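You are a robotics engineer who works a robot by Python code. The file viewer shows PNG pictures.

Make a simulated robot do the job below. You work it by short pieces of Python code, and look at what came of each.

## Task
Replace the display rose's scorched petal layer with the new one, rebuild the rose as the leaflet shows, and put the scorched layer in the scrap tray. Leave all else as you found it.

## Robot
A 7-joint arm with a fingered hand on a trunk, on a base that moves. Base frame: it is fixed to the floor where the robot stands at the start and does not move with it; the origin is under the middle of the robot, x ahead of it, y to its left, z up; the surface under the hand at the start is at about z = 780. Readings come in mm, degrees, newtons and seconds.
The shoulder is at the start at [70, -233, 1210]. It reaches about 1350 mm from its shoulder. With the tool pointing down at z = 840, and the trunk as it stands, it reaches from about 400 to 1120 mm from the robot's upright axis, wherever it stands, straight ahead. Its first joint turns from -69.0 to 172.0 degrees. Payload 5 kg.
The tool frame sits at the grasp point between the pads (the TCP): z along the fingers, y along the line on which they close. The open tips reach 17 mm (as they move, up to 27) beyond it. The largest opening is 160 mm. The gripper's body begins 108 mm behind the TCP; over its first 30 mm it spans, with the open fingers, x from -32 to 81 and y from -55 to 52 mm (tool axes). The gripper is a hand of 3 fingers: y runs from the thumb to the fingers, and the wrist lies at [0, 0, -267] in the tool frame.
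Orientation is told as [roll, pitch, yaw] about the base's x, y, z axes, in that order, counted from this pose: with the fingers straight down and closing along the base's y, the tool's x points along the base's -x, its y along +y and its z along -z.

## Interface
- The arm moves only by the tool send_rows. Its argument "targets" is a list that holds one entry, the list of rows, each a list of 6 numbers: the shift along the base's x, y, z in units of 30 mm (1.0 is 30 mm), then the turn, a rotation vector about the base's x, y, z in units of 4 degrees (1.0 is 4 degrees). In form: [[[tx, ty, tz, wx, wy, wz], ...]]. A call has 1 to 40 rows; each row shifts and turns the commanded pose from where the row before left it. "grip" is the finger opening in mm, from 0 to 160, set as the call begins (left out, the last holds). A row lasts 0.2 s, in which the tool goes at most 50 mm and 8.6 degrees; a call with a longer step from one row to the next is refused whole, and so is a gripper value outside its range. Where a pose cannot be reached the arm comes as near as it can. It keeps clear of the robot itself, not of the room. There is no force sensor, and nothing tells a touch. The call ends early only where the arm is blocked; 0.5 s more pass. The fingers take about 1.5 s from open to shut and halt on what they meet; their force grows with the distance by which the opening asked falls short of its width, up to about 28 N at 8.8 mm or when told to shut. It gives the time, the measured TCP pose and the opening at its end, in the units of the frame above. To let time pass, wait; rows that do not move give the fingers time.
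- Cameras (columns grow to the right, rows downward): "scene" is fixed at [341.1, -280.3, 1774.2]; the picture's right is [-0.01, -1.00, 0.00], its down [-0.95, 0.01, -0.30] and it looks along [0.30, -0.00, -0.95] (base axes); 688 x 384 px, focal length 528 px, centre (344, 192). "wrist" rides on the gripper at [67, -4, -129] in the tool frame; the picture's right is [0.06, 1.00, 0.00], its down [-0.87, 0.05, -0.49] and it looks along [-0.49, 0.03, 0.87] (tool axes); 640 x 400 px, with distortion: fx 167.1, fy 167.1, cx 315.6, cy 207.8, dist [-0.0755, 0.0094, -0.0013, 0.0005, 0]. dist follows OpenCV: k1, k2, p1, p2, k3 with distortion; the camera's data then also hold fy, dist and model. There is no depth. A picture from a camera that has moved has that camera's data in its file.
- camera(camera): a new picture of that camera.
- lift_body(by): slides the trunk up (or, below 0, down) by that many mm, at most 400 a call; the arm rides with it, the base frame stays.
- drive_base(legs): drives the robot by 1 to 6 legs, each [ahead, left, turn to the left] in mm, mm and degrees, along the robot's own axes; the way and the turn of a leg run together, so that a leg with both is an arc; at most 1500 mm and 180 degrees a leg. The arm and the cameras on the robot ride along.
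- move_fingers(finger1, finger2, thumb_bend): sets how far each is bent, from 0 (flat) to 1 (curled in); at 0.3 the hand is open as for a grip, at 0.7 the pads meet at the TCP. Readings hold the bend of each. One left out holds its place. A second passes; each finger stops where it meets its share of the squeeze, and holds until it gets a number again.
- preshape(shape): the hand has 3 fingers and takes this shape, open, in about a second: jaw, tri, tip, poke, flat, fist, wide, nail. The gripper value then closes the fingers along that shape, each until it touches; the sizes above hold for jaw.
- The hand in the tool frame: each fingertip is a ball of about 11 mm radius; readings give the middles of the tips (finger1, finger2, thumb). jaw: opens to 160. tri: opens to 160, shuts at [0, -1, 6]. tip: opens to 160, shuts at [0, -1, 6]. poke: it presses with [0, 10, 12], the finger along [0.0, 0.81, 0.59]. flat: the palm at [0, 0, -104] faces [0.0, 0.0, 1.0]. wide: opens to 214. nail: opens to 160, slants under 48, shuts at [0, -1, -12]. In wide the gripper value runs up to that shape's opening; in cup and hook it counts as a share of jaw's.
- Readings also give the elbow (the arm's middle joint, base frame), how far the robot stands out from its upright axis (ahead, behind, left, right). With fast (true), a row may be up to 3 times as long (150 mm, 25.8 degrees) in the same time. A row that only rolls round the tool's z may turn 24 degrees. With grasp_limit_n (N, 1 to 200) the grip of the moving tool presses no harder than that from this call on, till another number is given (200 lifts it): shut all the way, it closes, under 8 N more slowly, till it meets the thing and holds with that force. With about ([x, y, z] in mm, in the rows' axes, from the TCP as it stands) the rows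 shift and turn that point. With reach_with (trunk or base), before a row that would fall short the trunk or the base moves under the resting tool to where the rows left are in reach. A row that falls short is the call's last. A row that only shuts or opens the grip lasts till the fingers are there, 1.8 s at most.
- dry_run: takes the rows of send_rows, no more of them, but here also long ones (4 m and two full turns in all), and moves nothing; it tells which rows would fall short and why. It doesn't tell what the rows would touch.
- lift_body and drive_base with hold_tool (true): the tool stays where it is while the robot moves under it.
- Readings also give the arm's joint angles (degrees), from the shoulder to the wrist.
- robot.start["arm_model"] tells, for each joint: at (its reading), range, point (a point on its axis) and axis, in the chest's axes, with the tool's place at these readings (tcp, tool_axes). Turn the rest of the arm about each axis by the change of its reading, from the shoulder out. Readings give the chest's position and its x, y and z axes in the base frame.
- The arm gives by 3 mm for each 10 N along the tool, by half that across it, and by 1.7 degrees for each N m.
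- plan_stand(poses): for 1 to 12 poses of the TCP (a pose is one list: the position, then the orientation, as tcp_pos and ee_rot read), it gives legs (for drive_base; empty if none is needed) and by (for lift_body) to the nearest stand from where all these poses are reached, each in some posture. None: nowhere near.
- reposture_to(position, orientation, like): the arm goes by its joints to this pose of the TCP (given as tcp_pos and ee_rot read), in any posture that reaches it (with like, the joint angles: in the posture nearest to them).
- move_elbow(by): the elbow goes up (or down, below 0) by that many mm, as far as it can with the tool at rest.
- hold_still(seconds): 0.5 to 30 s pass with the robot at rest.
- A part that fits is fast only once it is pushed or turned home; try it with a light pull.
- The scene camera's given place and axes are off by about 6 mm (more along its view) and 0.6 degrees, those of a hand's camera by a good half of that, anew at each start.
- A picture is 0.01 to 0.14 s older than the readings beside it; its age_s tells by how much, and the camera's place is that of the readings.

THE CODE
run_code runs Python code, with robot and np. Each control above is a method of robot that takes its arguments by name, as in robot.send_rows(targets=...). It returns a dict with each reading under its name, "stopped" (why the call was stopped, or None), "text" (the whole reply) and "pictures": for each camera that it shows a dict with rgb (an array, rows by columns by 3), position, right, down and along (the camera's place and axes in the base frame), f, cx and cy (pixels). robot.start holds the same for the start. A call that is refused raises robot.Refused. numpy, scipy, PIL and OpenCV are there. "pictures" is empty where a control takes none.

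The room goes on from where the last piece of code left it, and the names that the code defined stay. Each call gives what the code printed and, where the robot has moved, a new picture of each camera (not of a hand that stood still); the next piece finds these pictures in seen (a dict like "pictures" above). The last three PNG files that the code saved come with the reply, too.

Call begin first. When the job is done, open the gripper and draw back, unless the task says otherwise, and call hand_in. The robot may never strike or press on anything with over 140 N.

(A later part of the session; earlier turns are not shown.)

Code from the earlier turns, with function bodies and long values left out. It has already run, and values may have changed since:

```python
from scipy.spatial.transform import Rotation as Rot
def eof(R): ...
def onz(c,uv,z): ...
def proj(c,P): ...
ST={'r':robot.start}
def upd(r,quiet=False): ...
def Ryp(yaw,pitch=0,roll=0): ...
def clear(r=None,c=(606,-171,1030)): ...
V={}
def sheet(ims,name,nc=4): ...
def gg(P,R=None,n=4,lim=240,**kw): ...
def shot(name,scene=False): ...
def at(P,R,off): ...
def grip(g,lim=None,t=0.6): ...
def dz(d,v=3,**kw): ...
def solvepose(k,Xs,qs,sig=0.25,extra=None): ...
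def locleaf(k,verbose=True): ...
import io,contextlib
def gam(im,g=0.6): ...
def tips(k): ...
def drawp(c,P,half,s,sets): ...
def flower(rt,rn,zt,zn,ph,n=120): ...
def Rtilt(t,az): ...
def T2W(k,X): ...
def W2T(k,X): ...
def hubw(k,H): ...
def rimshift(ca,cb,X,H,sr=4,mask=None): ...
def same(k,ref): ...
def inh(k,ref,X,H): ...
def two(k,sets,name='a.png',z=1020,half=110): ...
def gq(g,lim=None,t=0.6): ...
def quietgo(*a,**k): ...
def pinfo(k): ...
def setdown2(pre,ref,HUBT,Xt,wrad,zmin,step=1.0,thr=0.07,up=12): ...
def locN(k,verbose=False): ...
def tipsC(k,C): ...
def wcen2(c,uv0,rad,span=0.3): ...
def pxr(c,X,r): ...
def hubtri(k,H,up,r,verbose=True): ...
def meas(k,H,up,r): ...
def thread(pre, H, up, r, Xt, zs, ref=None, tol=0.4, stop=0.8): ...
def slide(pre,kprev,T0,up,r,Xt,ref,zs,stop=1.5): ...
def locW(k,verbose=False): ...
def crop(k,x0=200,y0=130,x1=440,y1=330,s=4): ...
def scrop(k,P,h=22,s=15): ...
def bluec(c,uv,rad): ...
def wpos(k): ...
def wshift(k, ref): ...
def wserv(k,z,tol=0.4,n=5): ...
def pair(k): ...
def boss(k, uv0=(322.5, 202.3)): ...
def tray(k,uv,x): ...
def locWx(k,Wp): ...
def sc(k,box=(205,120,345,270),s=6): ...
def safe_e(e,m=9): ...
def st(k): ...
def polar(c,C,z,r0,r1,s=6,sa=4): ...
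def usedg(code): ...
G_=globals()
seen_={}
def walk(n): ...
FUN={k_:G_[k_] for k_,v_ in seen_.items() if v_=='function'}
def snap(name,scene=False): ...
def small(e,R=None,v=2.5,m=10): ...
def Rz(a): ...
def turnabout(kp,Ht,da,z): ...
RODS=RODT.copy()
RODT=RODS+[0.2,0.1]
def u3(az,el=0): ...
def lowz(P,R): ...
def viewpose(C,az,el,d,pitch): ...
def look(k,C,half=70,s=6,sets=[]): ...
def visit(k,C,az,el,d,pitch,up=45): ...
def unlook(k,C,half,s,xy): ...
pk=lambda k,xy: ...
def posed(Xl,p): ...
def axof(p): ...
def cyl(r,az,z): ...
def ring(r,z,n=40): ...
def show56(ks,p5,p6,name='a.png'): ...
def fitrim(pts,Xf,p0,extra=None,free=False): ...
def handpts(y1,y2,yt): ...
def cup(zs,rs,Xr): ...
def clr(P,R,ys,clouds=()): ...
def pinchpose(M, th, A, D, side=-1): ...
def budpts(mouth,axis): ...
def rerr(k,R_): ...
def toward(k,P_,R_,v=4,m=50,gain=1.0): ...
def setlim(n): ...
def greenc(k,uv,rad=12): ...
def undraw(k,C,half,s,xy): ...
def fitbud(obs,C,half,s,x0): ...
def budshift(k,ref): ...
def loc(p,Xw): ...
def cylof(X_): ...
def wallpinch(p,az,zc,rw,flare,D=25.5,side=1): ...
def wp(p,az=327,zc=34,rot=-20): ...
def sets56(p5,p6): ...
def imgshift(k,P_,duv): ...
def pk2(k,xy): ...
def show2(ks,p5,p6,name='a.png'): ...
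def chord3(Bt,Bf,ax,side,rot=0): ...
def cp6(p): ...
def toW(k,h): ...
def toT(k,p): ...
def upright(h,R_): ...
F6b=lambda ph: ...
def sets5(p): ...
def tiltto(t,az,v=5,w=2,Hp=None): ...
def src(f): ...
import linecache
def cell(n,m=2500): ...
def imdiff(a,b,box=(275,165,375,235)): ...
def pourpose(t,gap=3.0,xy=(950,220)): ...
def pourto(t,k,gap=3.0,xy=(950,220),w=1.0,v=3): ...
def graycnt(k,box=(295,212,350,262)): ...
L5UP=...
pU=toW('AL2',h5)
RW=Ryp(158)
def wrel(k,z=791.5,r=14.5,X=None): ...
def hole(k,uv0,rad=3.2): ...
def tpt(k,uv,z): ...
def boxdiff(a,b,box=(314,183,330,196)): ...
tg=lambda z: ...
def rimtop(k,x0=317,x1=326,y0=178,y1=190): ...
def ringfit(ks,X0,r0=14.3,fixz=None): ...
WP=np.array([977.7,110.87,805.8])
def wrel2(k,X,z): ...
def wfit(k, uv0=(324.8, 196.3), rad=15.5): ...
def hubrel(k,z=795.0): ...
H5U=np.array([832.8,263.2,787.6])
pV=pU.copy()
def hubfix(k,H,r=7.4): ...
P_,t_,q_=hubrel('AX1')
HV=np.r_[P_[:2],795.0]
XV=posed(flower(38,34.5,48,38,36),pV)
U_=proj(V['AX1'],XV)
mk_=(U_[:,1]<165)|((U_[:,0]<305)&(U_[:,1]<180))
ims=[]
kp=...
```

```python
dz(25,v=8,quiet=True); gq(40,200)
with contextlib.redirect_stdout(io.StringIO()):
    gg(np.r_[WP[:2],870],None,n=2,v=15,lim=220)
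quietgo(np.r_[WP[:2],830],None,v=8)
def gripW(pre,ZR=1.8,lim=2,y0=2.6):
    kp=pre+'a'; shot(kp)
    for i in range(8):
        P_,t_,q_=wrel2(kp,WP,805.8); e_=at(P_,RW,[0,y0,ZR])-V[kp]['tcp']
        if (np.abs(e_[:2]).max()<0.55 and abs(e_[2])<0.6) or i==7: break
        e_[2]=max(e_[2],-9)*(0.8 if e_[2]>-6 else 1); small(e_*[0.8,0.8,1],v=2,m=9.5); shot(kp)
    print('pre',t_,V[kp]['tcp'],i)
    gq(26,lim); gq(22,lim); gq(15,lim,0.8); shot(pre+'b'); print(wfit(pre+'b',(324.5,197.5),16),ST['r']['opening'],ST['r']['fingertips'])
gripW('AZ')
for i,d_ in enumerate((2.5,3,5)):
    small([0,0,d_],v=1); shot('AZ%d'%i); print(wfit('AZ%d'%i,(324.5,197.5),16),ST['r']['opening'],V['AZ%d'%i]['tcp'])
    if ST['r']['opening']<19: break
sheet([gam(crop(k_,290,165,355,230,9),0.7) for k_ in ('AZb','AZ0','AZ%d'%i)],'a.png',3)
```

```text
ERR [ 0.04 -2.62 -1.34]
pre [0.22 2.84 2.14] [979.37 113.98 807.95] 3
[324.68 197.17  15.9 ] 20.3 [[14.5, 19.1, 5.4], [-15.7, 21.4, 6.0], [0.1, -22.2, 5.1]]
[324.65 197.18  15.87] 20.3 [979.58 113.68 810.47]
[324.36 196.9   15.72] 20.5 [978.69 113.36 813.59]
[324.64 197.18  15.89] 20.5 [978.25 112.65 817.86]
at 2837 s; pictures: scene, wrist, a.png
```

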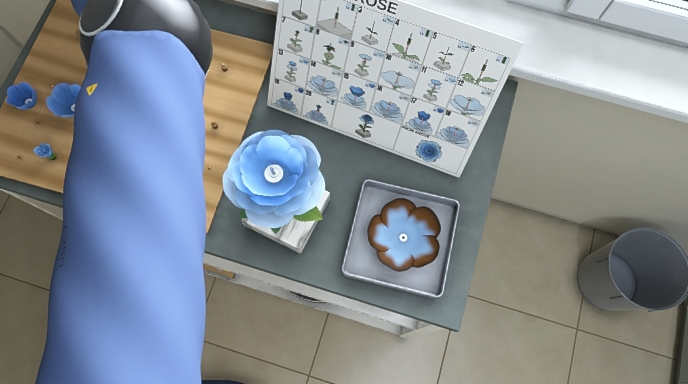

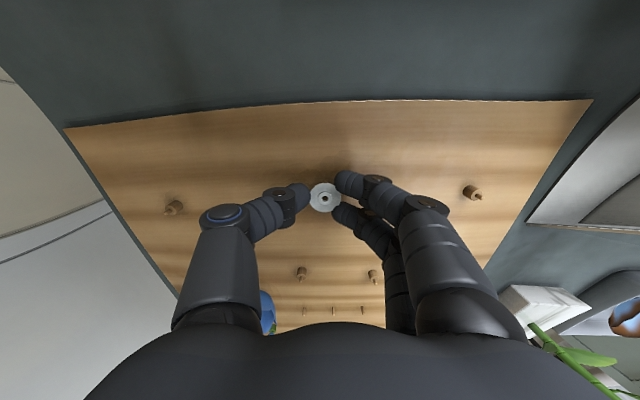

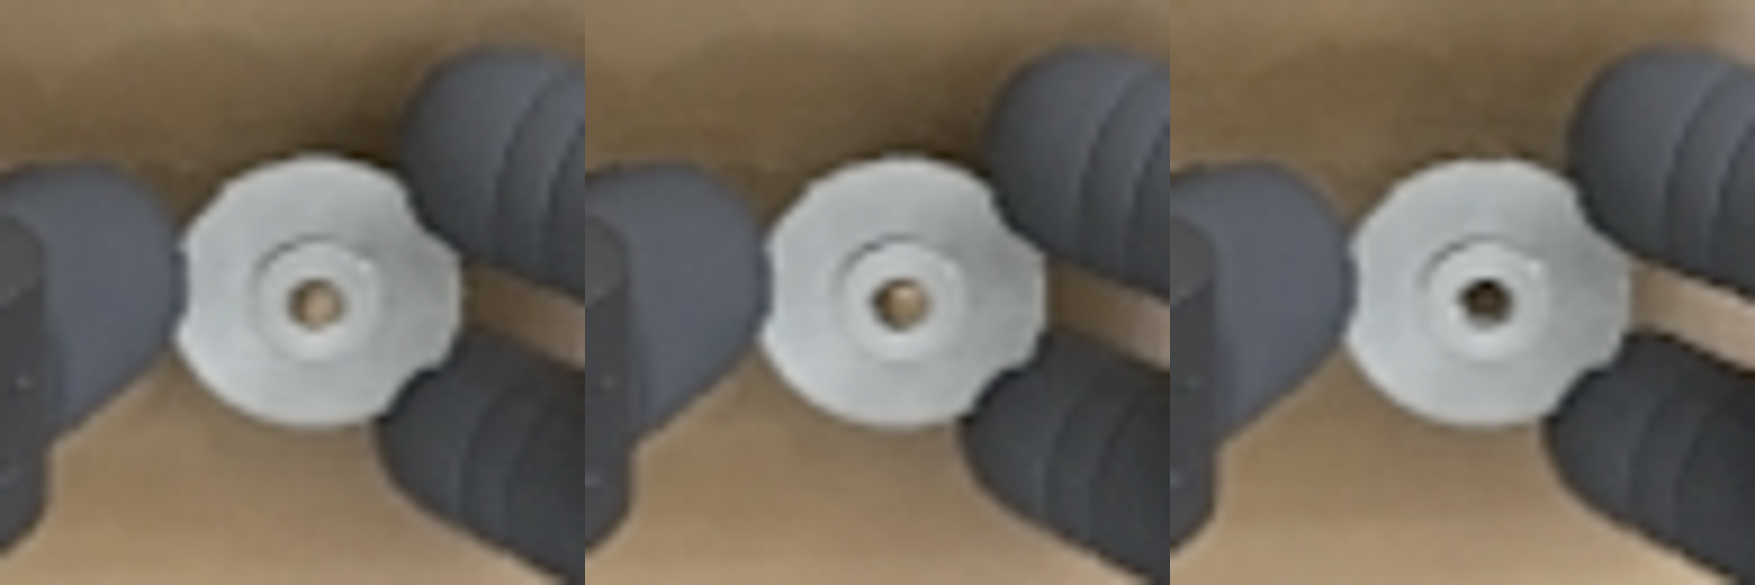

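```python
PIN=np.array([977.6,110.7,809.5])
def wtool(k,z=2.0):
    w_=wfit(k,(324.5,197.3),16); X=T2W(k,[0,2.7,z])[0]; uc=proj(V[k],X+ring(14.5,0,48)).mean(0)-proj(V[k],X)[0]; return tpt(k,w_[:2]-uc,z)
def droptest(pre,h,off=(0,0),g=30,lim=2):
    kp=pre+'h'; shot(kp); Wt=wtool(kp); tgt=np.r_[PIN[:2]+(RW@np.r_[off,0])[:2],PIN[2]+h+4.6]
    for i in range(9):
        e_=tgt-T2W(kp,Wt)[0]
        if np.abs(e_[:2]).max()<0.45 and abs(e_[2])<1.2: break
        small(np.clip(e_*[0.7,0.7,1],-9.5,9.5),v=2,m=10); shot(kp)
    Wt=wtool(kp); gq(g,lim,1.0); shot(pre+'d'); same(pre+'d',kp); P_,t_,q_=wrel2(pre+'d',WP,805.8)
    print(pre,'held',Wt,'err',e_,'it',i,'landed(tool)',t_,'landed-held',(t_-Wt)[:2],q_[1],'open',ST['r']['opening'])
    return [gam(crop(k_,295,160,350,220,9),0.7) for k_ in (kp,pre+'d')]
ims=droptest('BA',8); sheet(ims,'a.png',2)
```

```text
BA held [-0.52  2.82  2.  ] err [ 0.14  0.18 -1.03] it 4 landed(tool) [ 0.04  2.67 19.33] landed-held [ 0.56 -0.15] [28.49 41.  ] open 29.9
at 2846 s; pictures: scene, wrist, a.png
```

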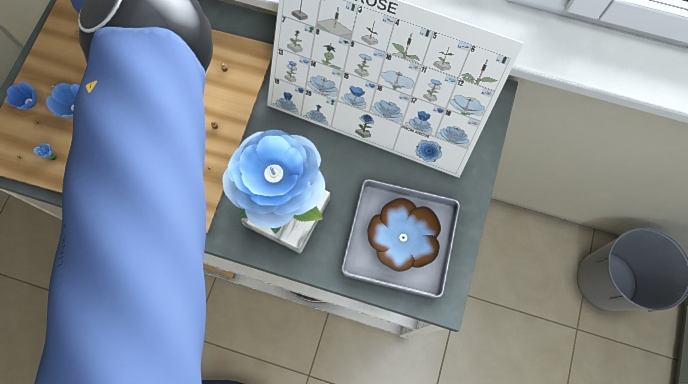

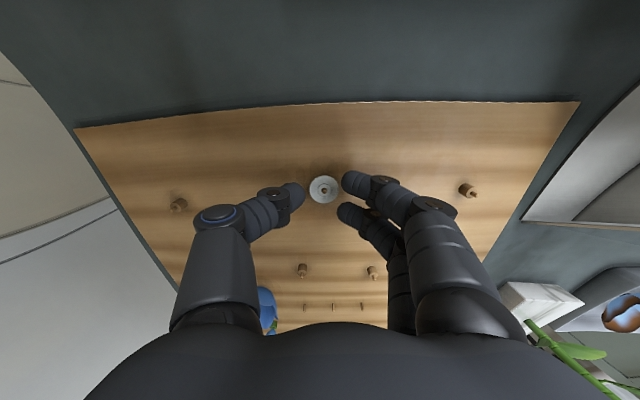

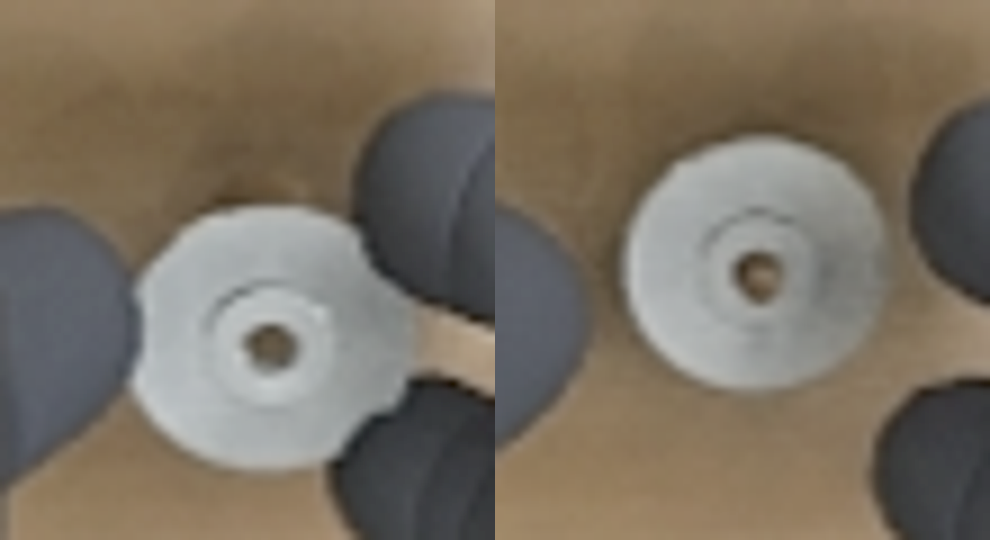

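```python
def cycle(pre,h,off=(0,0),g=28):
    gq(36,200); gripW(pre); w_=wfit(pre+'b',(324.5,197.5),16); small([0,0,4],v=1); small([0,0,7],v=1.5); shot(pre+'l'); d_=wfit(pre+'l',(324.5,197.5),16)-w_; print('lift',d_,ST['r']['opening'])
    assert np.abs(d_).max()<0.8 and ST['r']['opening']>19
    return droptest(pre,h,off,g)
ims=cycle('BB',22); sheet(ims,'a.png',2)
```

```text
pre [-0.05  2.69  2.22] [979.96 113.54 808.03] 2
[325.4  196.41  16.15] 20.5 [[15.1, 21.0, 6.5], [-15.0, 19.8, 6.0], [0.7, -20.6, 5.6]]
lift [-0.08 -0.06  0.05] 20.6
BB held [0.49 3.64 2.  ] err [0.1  0.26 0.07] it 4 landed(tool) [ 1.71  2.29 32.23] landed-held [ 1.23 -1.35] [27. 41.] open 28.3
at 2870 s; pictures: scene, wrist, a.png
```

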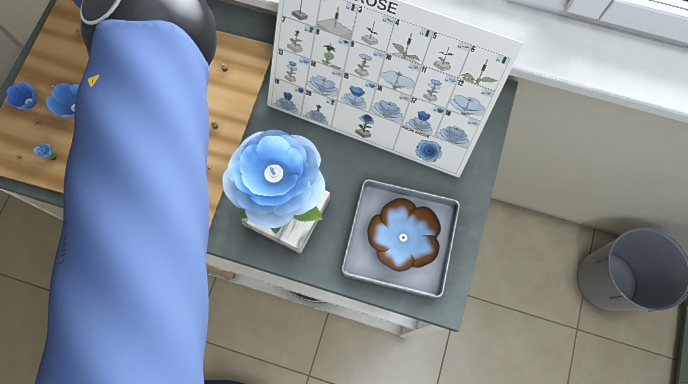

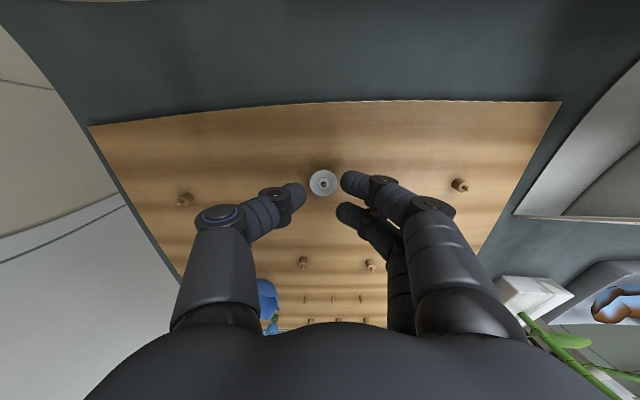

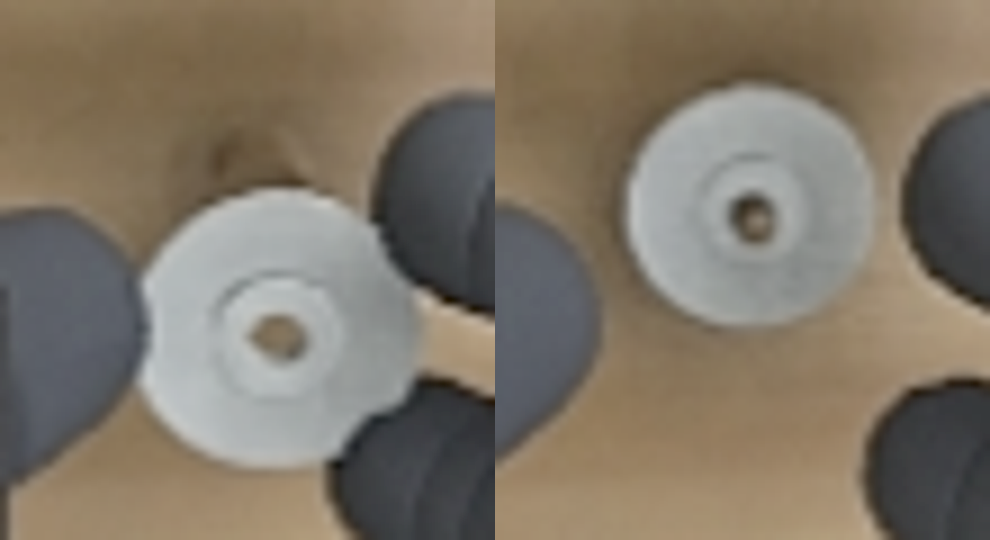

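```python
ims=[]
for pre,off in (('BC',(0,-0.7)),('BD',(0.9,0)),('BE',(0,0.7))):
    ims+=cycle(pre,22,off); P_,t_,q_=wrel2(pre+'d',WP,805.8)
    if np.linalg.norm(P_[:2]-PIN[:2])>3 or q_[1][1]<30: print('MISS?'); break
sheet(ims,'a.png',4)
```

```text
pre [0.16 3.06 2.27] [979.76 114.59 808.08] 4
[325.59 196.19  15.84] 20.0 [[14.7, 20.9, 5.6], [-14.6, 20.8, 7.0], [-0.1, -21.1, 5.6]]
lift [-0.09 -0.03 -0.1 ] 19.4
BC held [0.64 3.36 2.  ] err [-0.    0.21 -0.57] it 3 landed(tool) [ 1.31  4.24 32.87] landed-held [0.67 0.88] [26.71 41.  ] open 27.3
pre [-0.1   2.9   1.54] [978.71 112.93 807.35] 6
[325.2  197.42  16.13] 19.7 [[14.2, 20.4, 6.4], [-15.3, 20.6, 5.3], [-0.1, -21.3, 5.1]]
lift [ 0.2   0.1  -0.01] 19.7
BD held [-0.78  3.32  2.  ] err [-0.29 -0.33  0.41] it 6 landed(tool) [-2.16  4.8  31.89] landed-held [-1.38  1.48] [27.43 37.  ] open 28.1
pre [-0.29  1.86  0.45] [978.74 111.82 806.26] 7
[324.46 197.46  16.12] 20.9 [[14.8, 19.6, 6.1], [-14.5, 20.8, 6.0], [0.6, -22.0, 4.3]]
lift [ 0.52 -0.75 -0.27] 20.7
BE held [0.13 3.38 2.  ] err [-0.23  0.42  0.51] it 8 landed(tool) [ 0.31  1.47 31.8 ] landed-held [ 0.18 -1.9 ] [26.91 39.  ] open 27.7
at 2960 s; pictures: scene, wrist, a.png
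```

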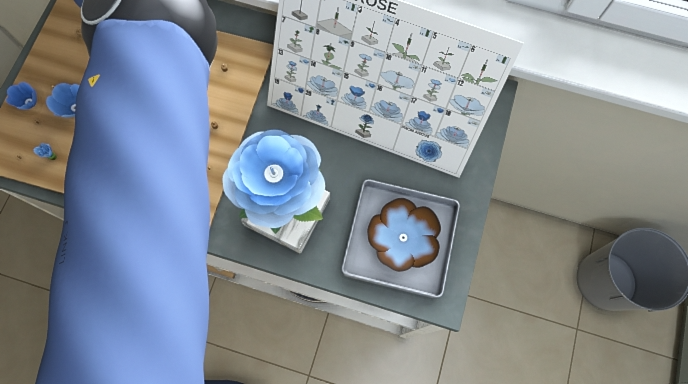

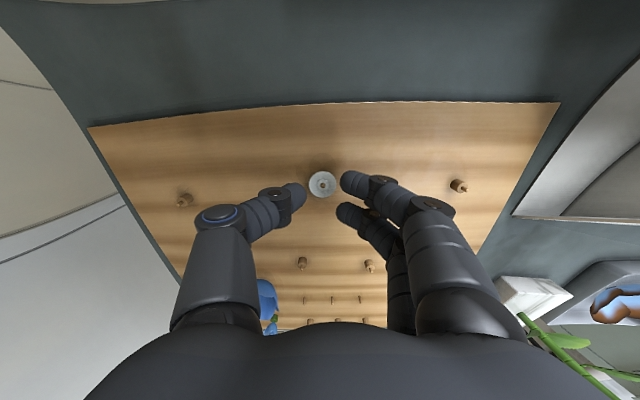

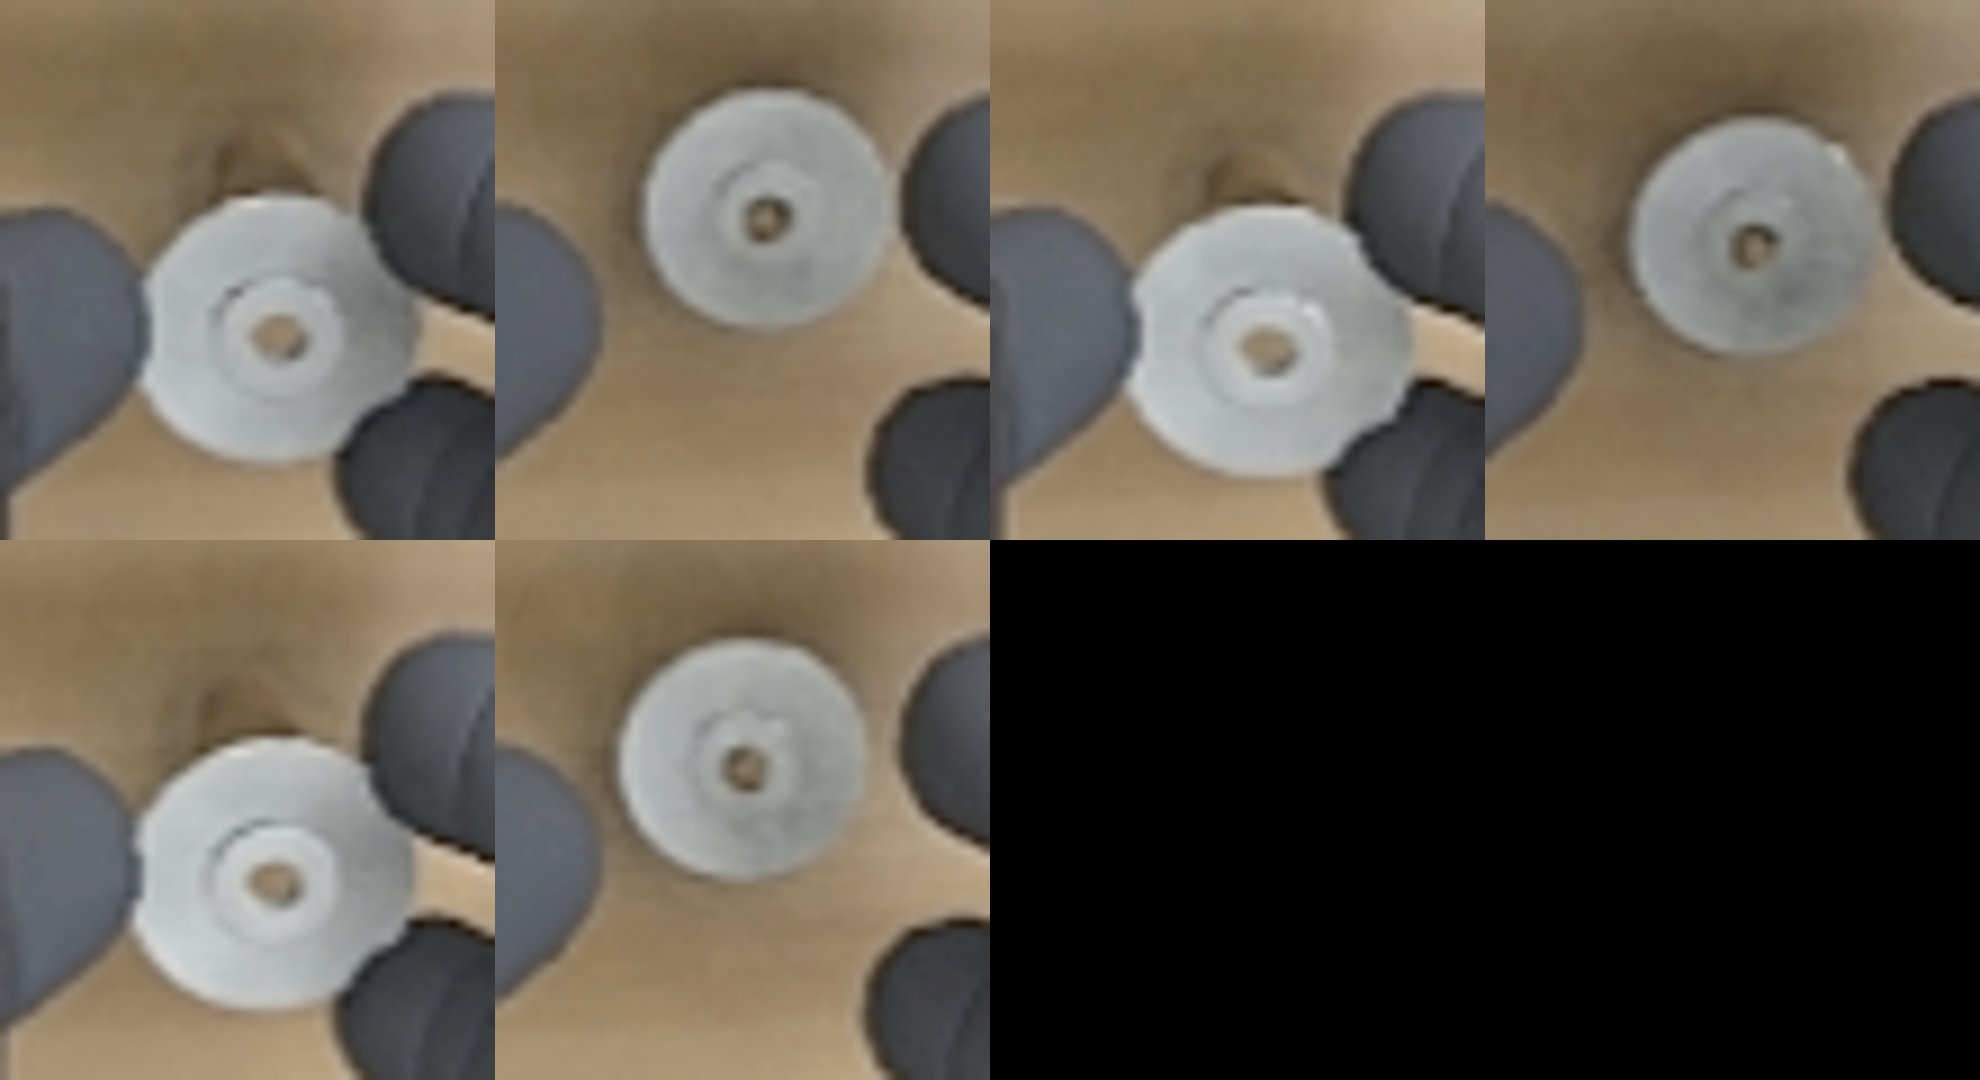

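```python
dz(45,v=10,quiet=True); gq(92,200); RU=L5UP['R']; RU=Ryp(eof(RU)[2]%360); print(eof(RU))
with contextlib.redirect_stdout(io.StringIO()):
    gg(np.r_[L5UP['tcp'][:2],885],RU,n=3,v=15,w=6,lim=220)
shot('BF0'); P_,t_,q_=hubrel('BF0'); print(P_,t_,rerr('BF0',RU))
HT5=np.array([-0.5,1.0,27.6])   # hub top in the tool frame at the grip
toward('BF0',at(P_,RU,HT5)+[0,0,22],RU,v=6,m=50); shot('BF1'); P_,t_,q_=hubrel('BF1'); print(P_,t_)
toward('BF1',at(P_,RU,HT5)+[0,0,3],RU,v=3,m=25); shot('BF2'); gq(74,200)
for i in range(4):
    P_,t_,q_=hubrel('BF2'); e_=at(P_,RU,HT5)-V['BF2']['tcp']; print(t_,e_,q_)
    if np.abs(e_).max()<0.7 or i==3: break
    small(e_*0.8,v=1.5,m=6); shot('BF2')
print(L5UP['tcp'],V['BF2']['tcp'],L5UP['q'])
sheet([crop(k_,265,140,380,255,7) for k_ in ('AL4','BF2')],'a.png',2)
```

```text
ERR [ 0.53 -5.39  0.52]
[   0.      0.   -152.54]
[833.13 263.29 795.  ] [ 1.59 -4.01 91.02] [ 1.63  1.19 -0.77]
[832.75 263.86 795.  ] [-0.82 -0.28 48.6 ]
[-0.13  2.07 31.21] [ 0.98 -0.78 -3.61] (array([322.73, 184.74]), array([13.97, 48.  ]))
[-1.62  0.76 28.58] [-0.95 -0.28 -0.98] (array([321.43, 186.98]), array([14., 48.]))
[-0.3   0.63 27.31] [0.09 0.43 0.29] (array([321.44, 186.25]), array([14.17, 48.  ]))
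[832.54 264.09 820.66] [833.18 263.38 822.31] [321.64 187.47]
at 2977 s; pictures: scene, wrist, a.png
```

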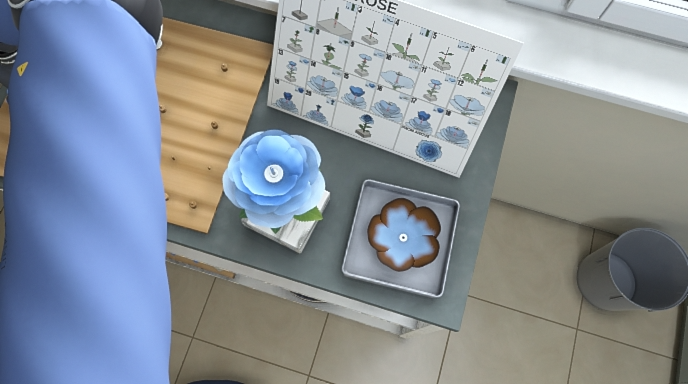

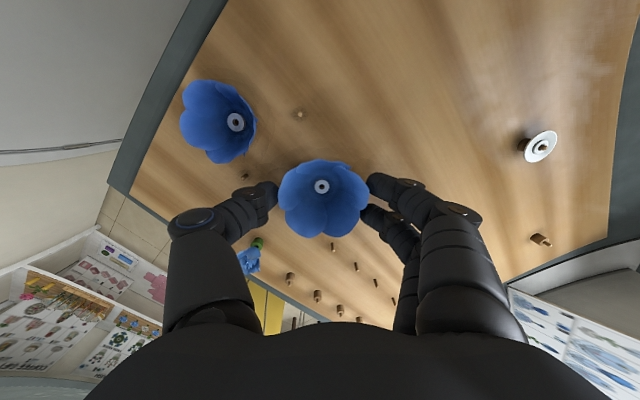

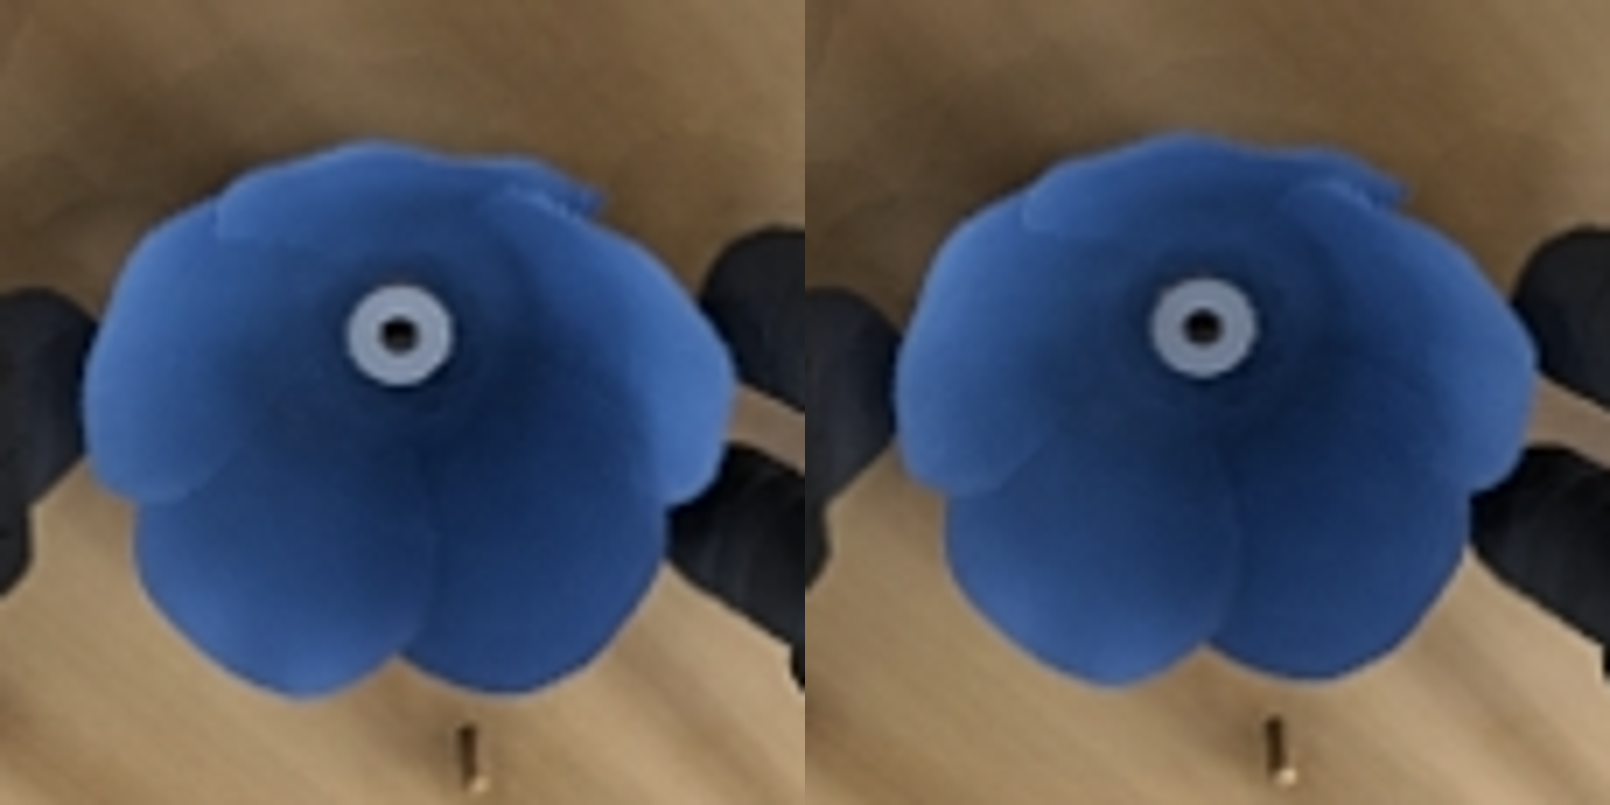

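```python
pV=pU.copy(); pV[:3]=np.r_[P_[:2],787.6]; pV[3:5]=0; Xr=posed(flower(38,34.5,48,38,36),pV); Hr=pV[:3].copy(); qq=q_[0]
grip(64,3); grip(60,3); grip(44,3,1.0); shot('BF3'); print(inh('BF3','BF2',Xr,Hr),wcen2(V['BF3'],qq,7.1)[0]-qq)
small([0,0,5],v=1.5); shot('BF4'); o_=inh('BF4','BF2',Xr,Hr); q5=wcen2(V['BF4'],qq,7.1)[0]; print(o_,q5-qq,ST['r']['opening'])
pp=pV.copy(); pp[3:6]=Rot.from_matrix(Rtilt(o_[0],o_[1])@Rot.from_rotvec(pV[3:6]+[0,0,np.radians(o_[2])]).as_matrix()).as_rotvec(); pp[:3]+=imgshift('BF2',pp[:3],q5-qq); h5=toT('BF2',pp); print(h5,axof(h5))
sheet([crop(k_,265,140,380,255,7) for k_ in ('BF3','BF4')],'a.png',2)
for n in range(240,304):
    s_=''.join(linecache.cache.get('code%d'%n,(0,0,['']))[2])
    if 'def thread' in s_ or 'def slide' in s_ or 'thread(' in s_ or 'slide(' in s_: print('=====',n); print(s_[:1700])
```

```text
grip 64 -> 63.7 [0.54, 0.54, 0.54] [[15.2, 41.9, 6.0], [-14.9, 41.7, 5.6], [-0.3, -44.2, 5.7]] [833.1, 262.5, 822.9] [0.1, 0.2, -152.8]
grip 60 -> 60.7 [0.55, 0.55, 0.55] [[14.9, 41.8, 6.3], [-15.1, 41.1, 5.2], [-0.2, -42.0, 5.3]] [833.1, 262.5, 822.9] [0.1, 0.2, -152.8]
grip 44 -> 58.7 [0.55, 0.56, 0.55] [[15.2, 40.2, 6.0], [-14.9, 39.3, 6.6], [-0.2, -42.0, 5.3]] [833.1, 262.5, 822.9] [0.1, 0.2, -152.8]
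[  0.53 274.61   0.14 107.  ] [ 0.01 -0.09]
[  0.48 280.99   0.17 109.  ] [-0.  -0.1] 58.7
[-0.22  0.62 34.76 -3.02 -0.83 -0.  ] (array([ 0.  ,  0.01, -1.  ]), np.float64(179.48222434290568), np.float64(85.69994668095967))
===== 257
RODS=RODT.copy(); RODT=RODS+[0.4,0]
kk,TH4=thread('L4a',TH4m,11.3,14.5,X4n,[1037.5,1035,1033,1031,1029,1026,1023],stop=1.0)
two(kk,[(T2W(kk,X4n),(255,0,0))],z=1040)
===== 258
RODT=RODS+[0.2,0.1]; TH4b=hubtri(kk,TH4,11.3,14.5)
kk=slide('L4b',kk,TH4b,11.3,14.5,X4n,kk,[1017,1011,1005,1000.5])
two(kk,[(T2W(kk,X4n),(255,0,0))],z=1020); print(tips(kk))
at 2985 s; pictures: scene, wrist, a.png
```

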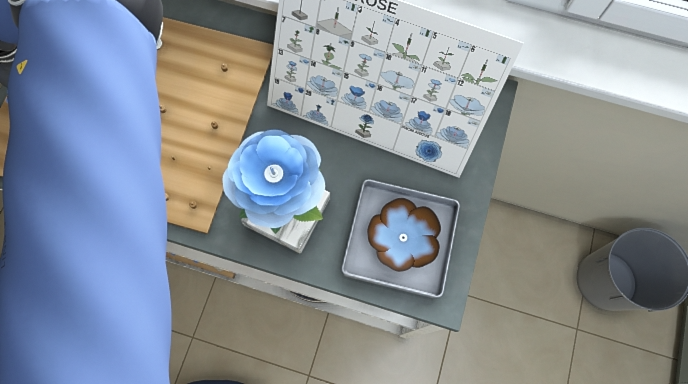

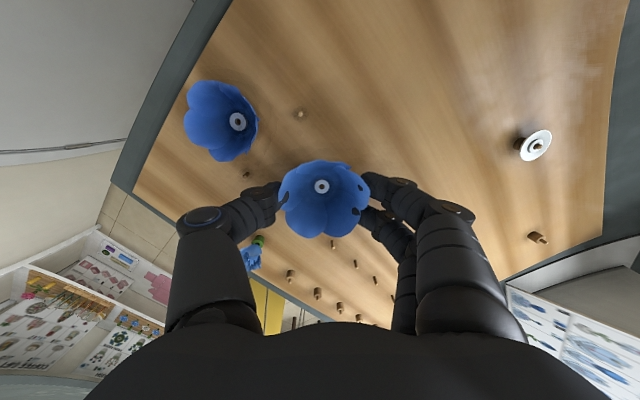

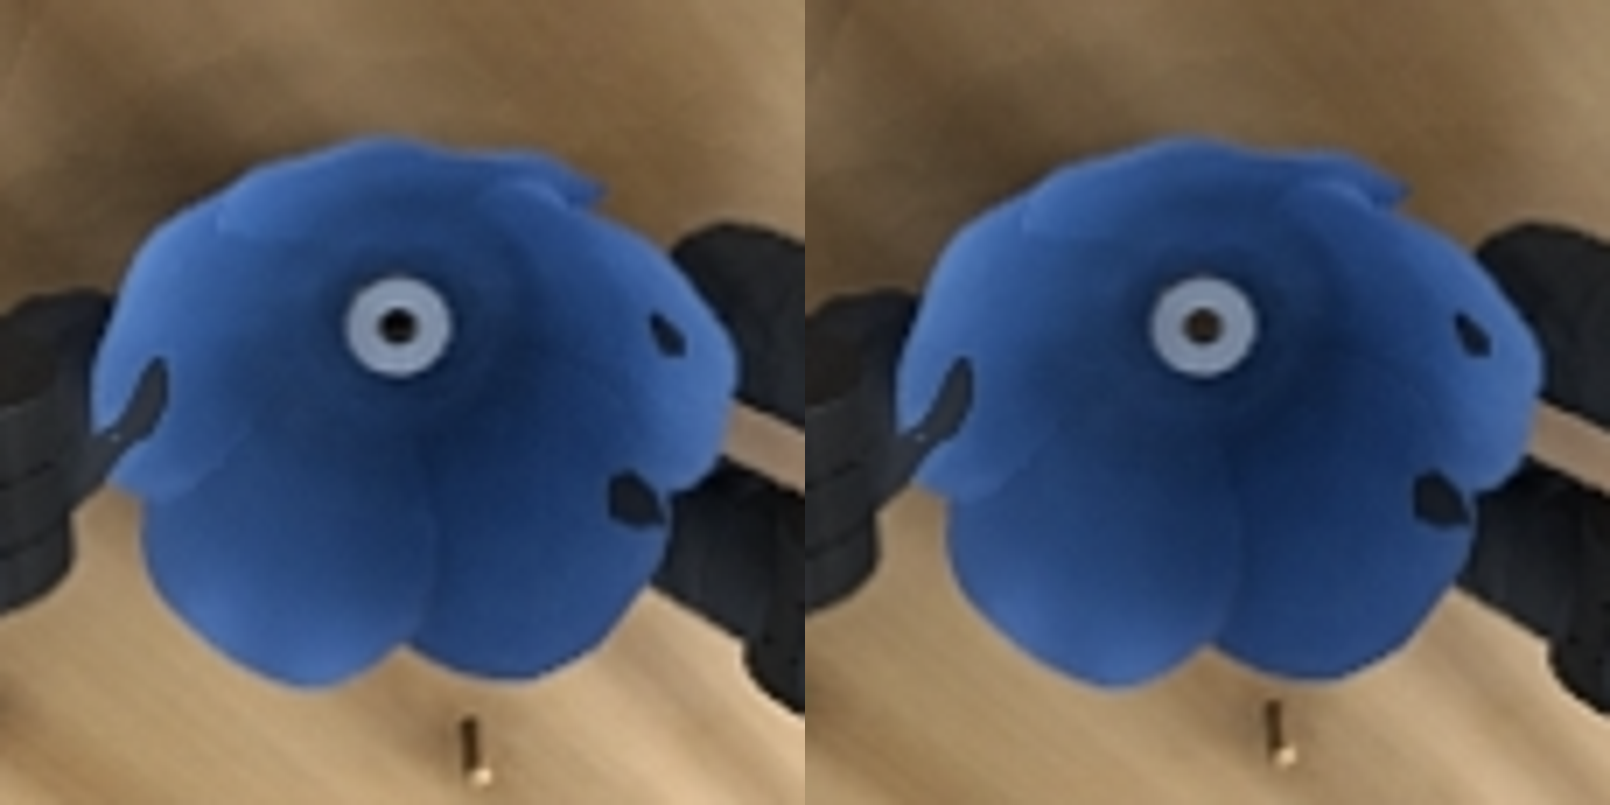

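```python
print({k_:v_ for k_,v_ in seen_.items() if v_ not in('function','module')})
print([k_ for k_,f_ in FUN.items() if G_[k_] is not f_], RODT, RODS)
X5n=posed(flower(38,34.5,48,38,36),h5)
dz(40,v=8,quiet=True); shot('BG0'); OFF=V['BG0']['cmd']-V['BG0']['tcp']; ROFF=V['BG0']['R'].T@V['BG0']['Rcmd']; print(OFF,rerr('BG0',V['BG0']['Rcmd']))
X5k=T2W('BG0',X5n); H5k=hubw('BG0',h5[:3])
R5r=upright(h5,Ryp(206.9)); nt=R5r@Rot.from_rotvec(h5[3:6]).as_matrix()[:,0]; print('notch az',np.degrees(np.arctan2(nt[1],nt[0]))%72)
with contextlib.redirect_stdout(io.StringIO()):
    gg(np.r_[820,230,1000],None,n=2,v=18); gg(np.r_[740,80,1140],None,n=3,v=20)
shot('BG1'); print(inh('BG1','BG0',X5k,H5k),wcen2(V['BG1'],q5,7.1)[0]-q5,clear(),ST['r']['joint angles'])
with contextlib.redirect_stdout(io.StringIO()):
    gg(at(np.r_[RODT,1098],R5r,h5[:3]),R5r@ROFF,n=4,v=18,w=4)
shot('BG2',True); locleaf('BG2'); print(hubw('BG2',h5[:3])-np.r_[RODT,0],rerr('BG2',R5r))
toward('BG2',at(np.r_[RODT,1060],R5r,h5[:3]),R5r,v=6,m=45); shot('BG3',True); locleaf('BG3'); print(hubw('BG3',h5[:3])-np.r_[RODT,0],rerr('BG3',R5r),inh('BG3','BG0',X5k,H5k))
c4=proj(V['BG3'],hubw('BG3',h5[:3])+[0,0,20])[0]; two('BG3',[(T2W('BG3',X5n),(255,0,0))],z=1080); TH5m=hubtri('BG3',h5[:3],7.4,7.5)
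```

```text
{'ST': 'dict', 'Rot': 'type', 'R0': 'ndarray', 'CMD': 'dict', 'robot': 'Robot', 'AM': 'dict', 'RAW': 'dict', 'V': 'dict', 'M0': 'ndarray', 'T0': 'ndarray', 'HE': 'ndarray', 'VS': 'dict', 'SE': 'ndarray', 'LX': 'ndarray', 'LP': 'ndarray', 'LU': 'ndarray', 'nT': 'ndarray', 'LA': 'ndarray', 'ex': 'ndarray', 'eu': 'ndarray', 'FP': 'ndarray', 'RODT': 'ndarray', 'ROD': 'ndarray', 'CAMT': 'ndarray', 'c4': 'ndarray', 'RIMT': 'ndarray', 'SP_': 'ndarray'}
['snap', 'thread', 'slide', 'pourpose'] [ 614.65 -176.08] [ 614.45 -176.18]
  ERR [ 0.06 -5.47 -1.33]
[-0.26  3.94  1.23] [ 1.6   1.29 -0.76]
notch az 68.1877708781346
[ 0.09  2.94  0.08 91.  ] [ 0.19 -0.12] [567, 529, 473, 430, 303] [116.1, 20.5, -114.5, 104.5, -69.6, 19.4, -125.2]
BG2 n 68 tcp [ 613.56 -177.43 1131.87] rot [   0.35   -0.26 -152.79] sd [0.28 0.28 0.25] rms 0.08
[  -1.05   -2.27 1097.11] [-0.01 -0.35 -0.31]
BG3 n 65 tcp [ 615.15 -175.56 1094.32] rot [   0.39    0.03 -153.26] sd [0.26 0.25 0.25] rms 0.09
[   0.71   -0.34 1059.57] [-0.11 -0.06  0.16] [  0.08 294.32   0.1   54.  ]
BG3 tri [ 616.23 -175.68 1068.55] [0.4, 0.4] tool [ 0.89  0.36 33.17] px [321.7  185.74] [14.46 48.  ] [10.44 48.  ]
at 3002 s; pictures: scene, wrist, a.png
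```

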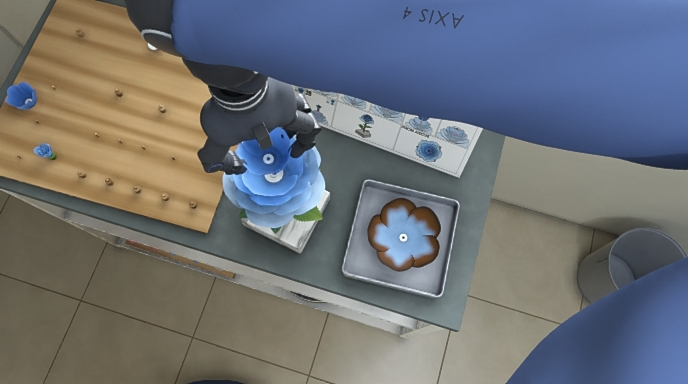

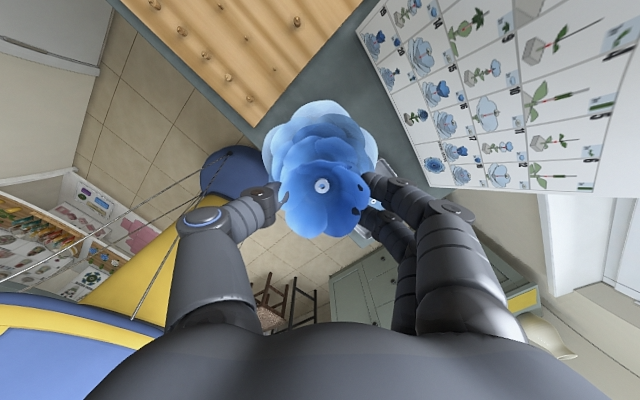

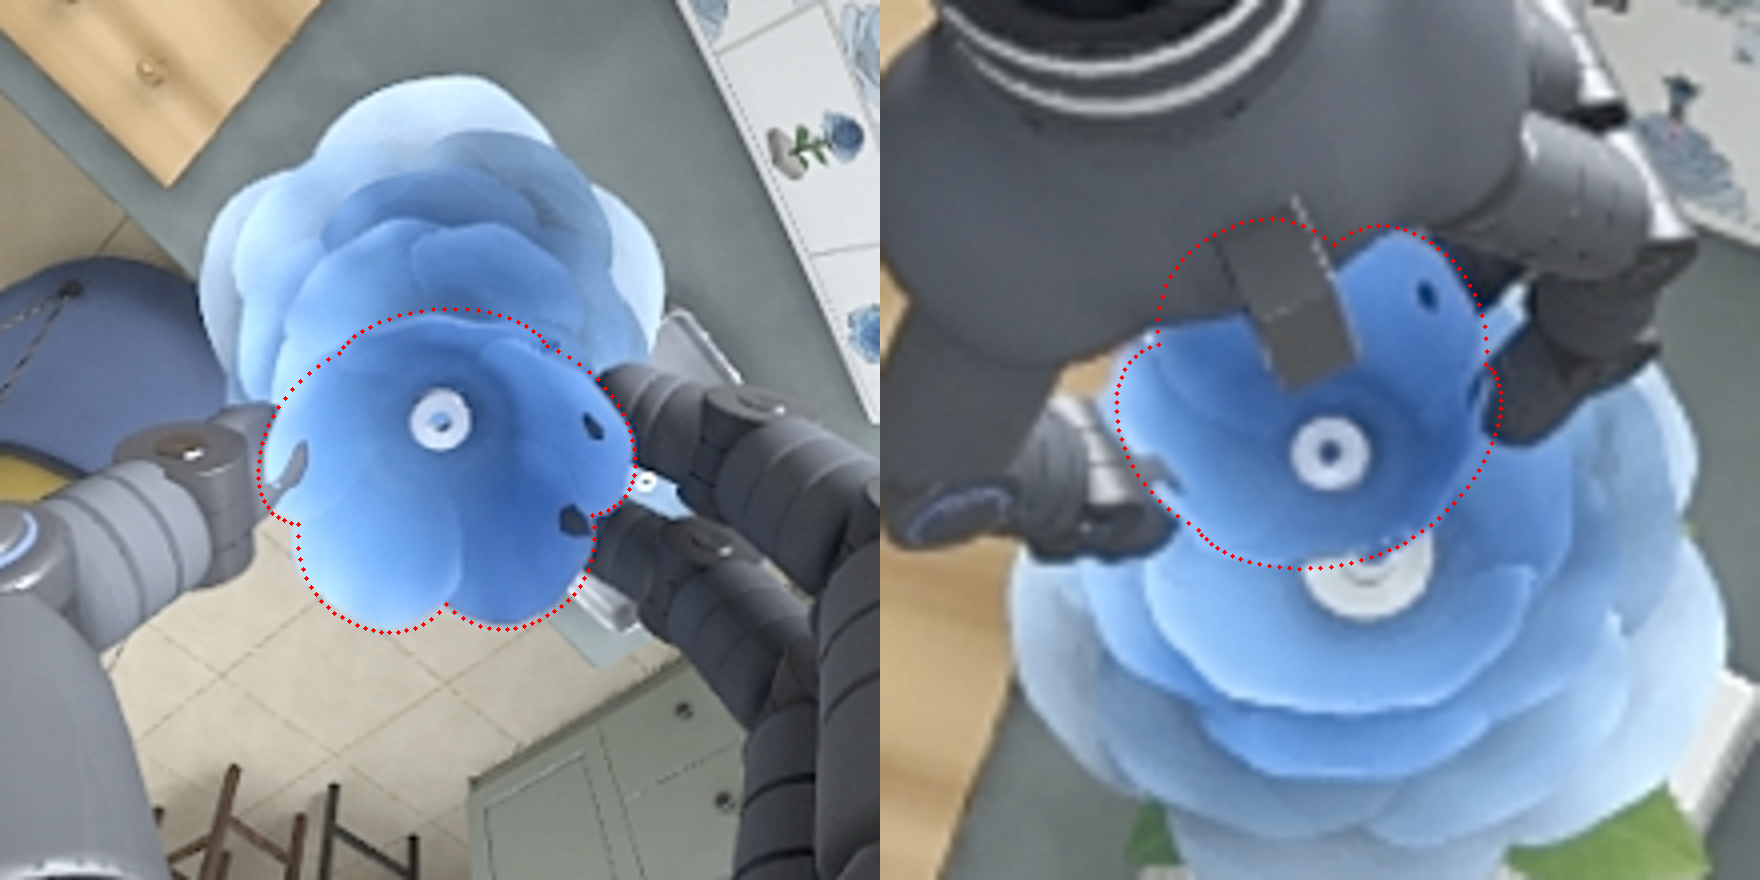

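```python
e_=np.r_[RODT,1044]-hubw('BG3',TH5m); small(e_,v=3,m=20)
kk,TH5=thread('L5a',TH5m,7.4,7.5,X5n,[1037.5,1035,1033,1031,1029,1026,1023],stop=1.0)
two(kk,[(T2W(kk,X5n),(255,0,0))],z=1050); print(tips(kk))
```

```text
L5as hub [  -0.38    0.15 1037.04] tool [ 0.92  0.4  32.99] it 1
L5a0 hub [  -0.14    0.09 1035.69] moved in hand [ 0.03  0.04 -0.14] tilt 0.0 az 226 rot -0.0 n 115 58.4
L5a1 hub [  -0.14    0.1  1033.6 ] moved in hand [ 0.06 -0.04 -0.22] tilt 0.0 az 246 rot -0.0 n 113 58.4
L5a2 hub [   0.35    0.22 1030.6 ] moved in hand [ 0.05 -0.07 -0.18] tilt 0.1 az 278 rot -0.0 n 112 58.4
L5a3 hub [   0.12    0.59 1029.13] moved in hand [-0.42  0.17 -0.41] tilt 0.3 az 346 rot -0.1 n 110 58.5
L5a4 hub [  -0.42   -0.29 1026.17] moved in hand [0.18 0.14 0.08] tilt 0.3 az 244 rot -0.0 n 110 58.5
L5a5 hub [   0.01   -0.54 1022.78] moved in hand [ 0.34 -0.07  0.16] tilt 0.1 az 221 rot 0.0 n 105 58.5
[(42.9, 316, 1050.2), (42.6, 275, 1049.6), (41.0, 119, 1050.6)]
at 3013 s; pictures: scene, wrist, a.png
```

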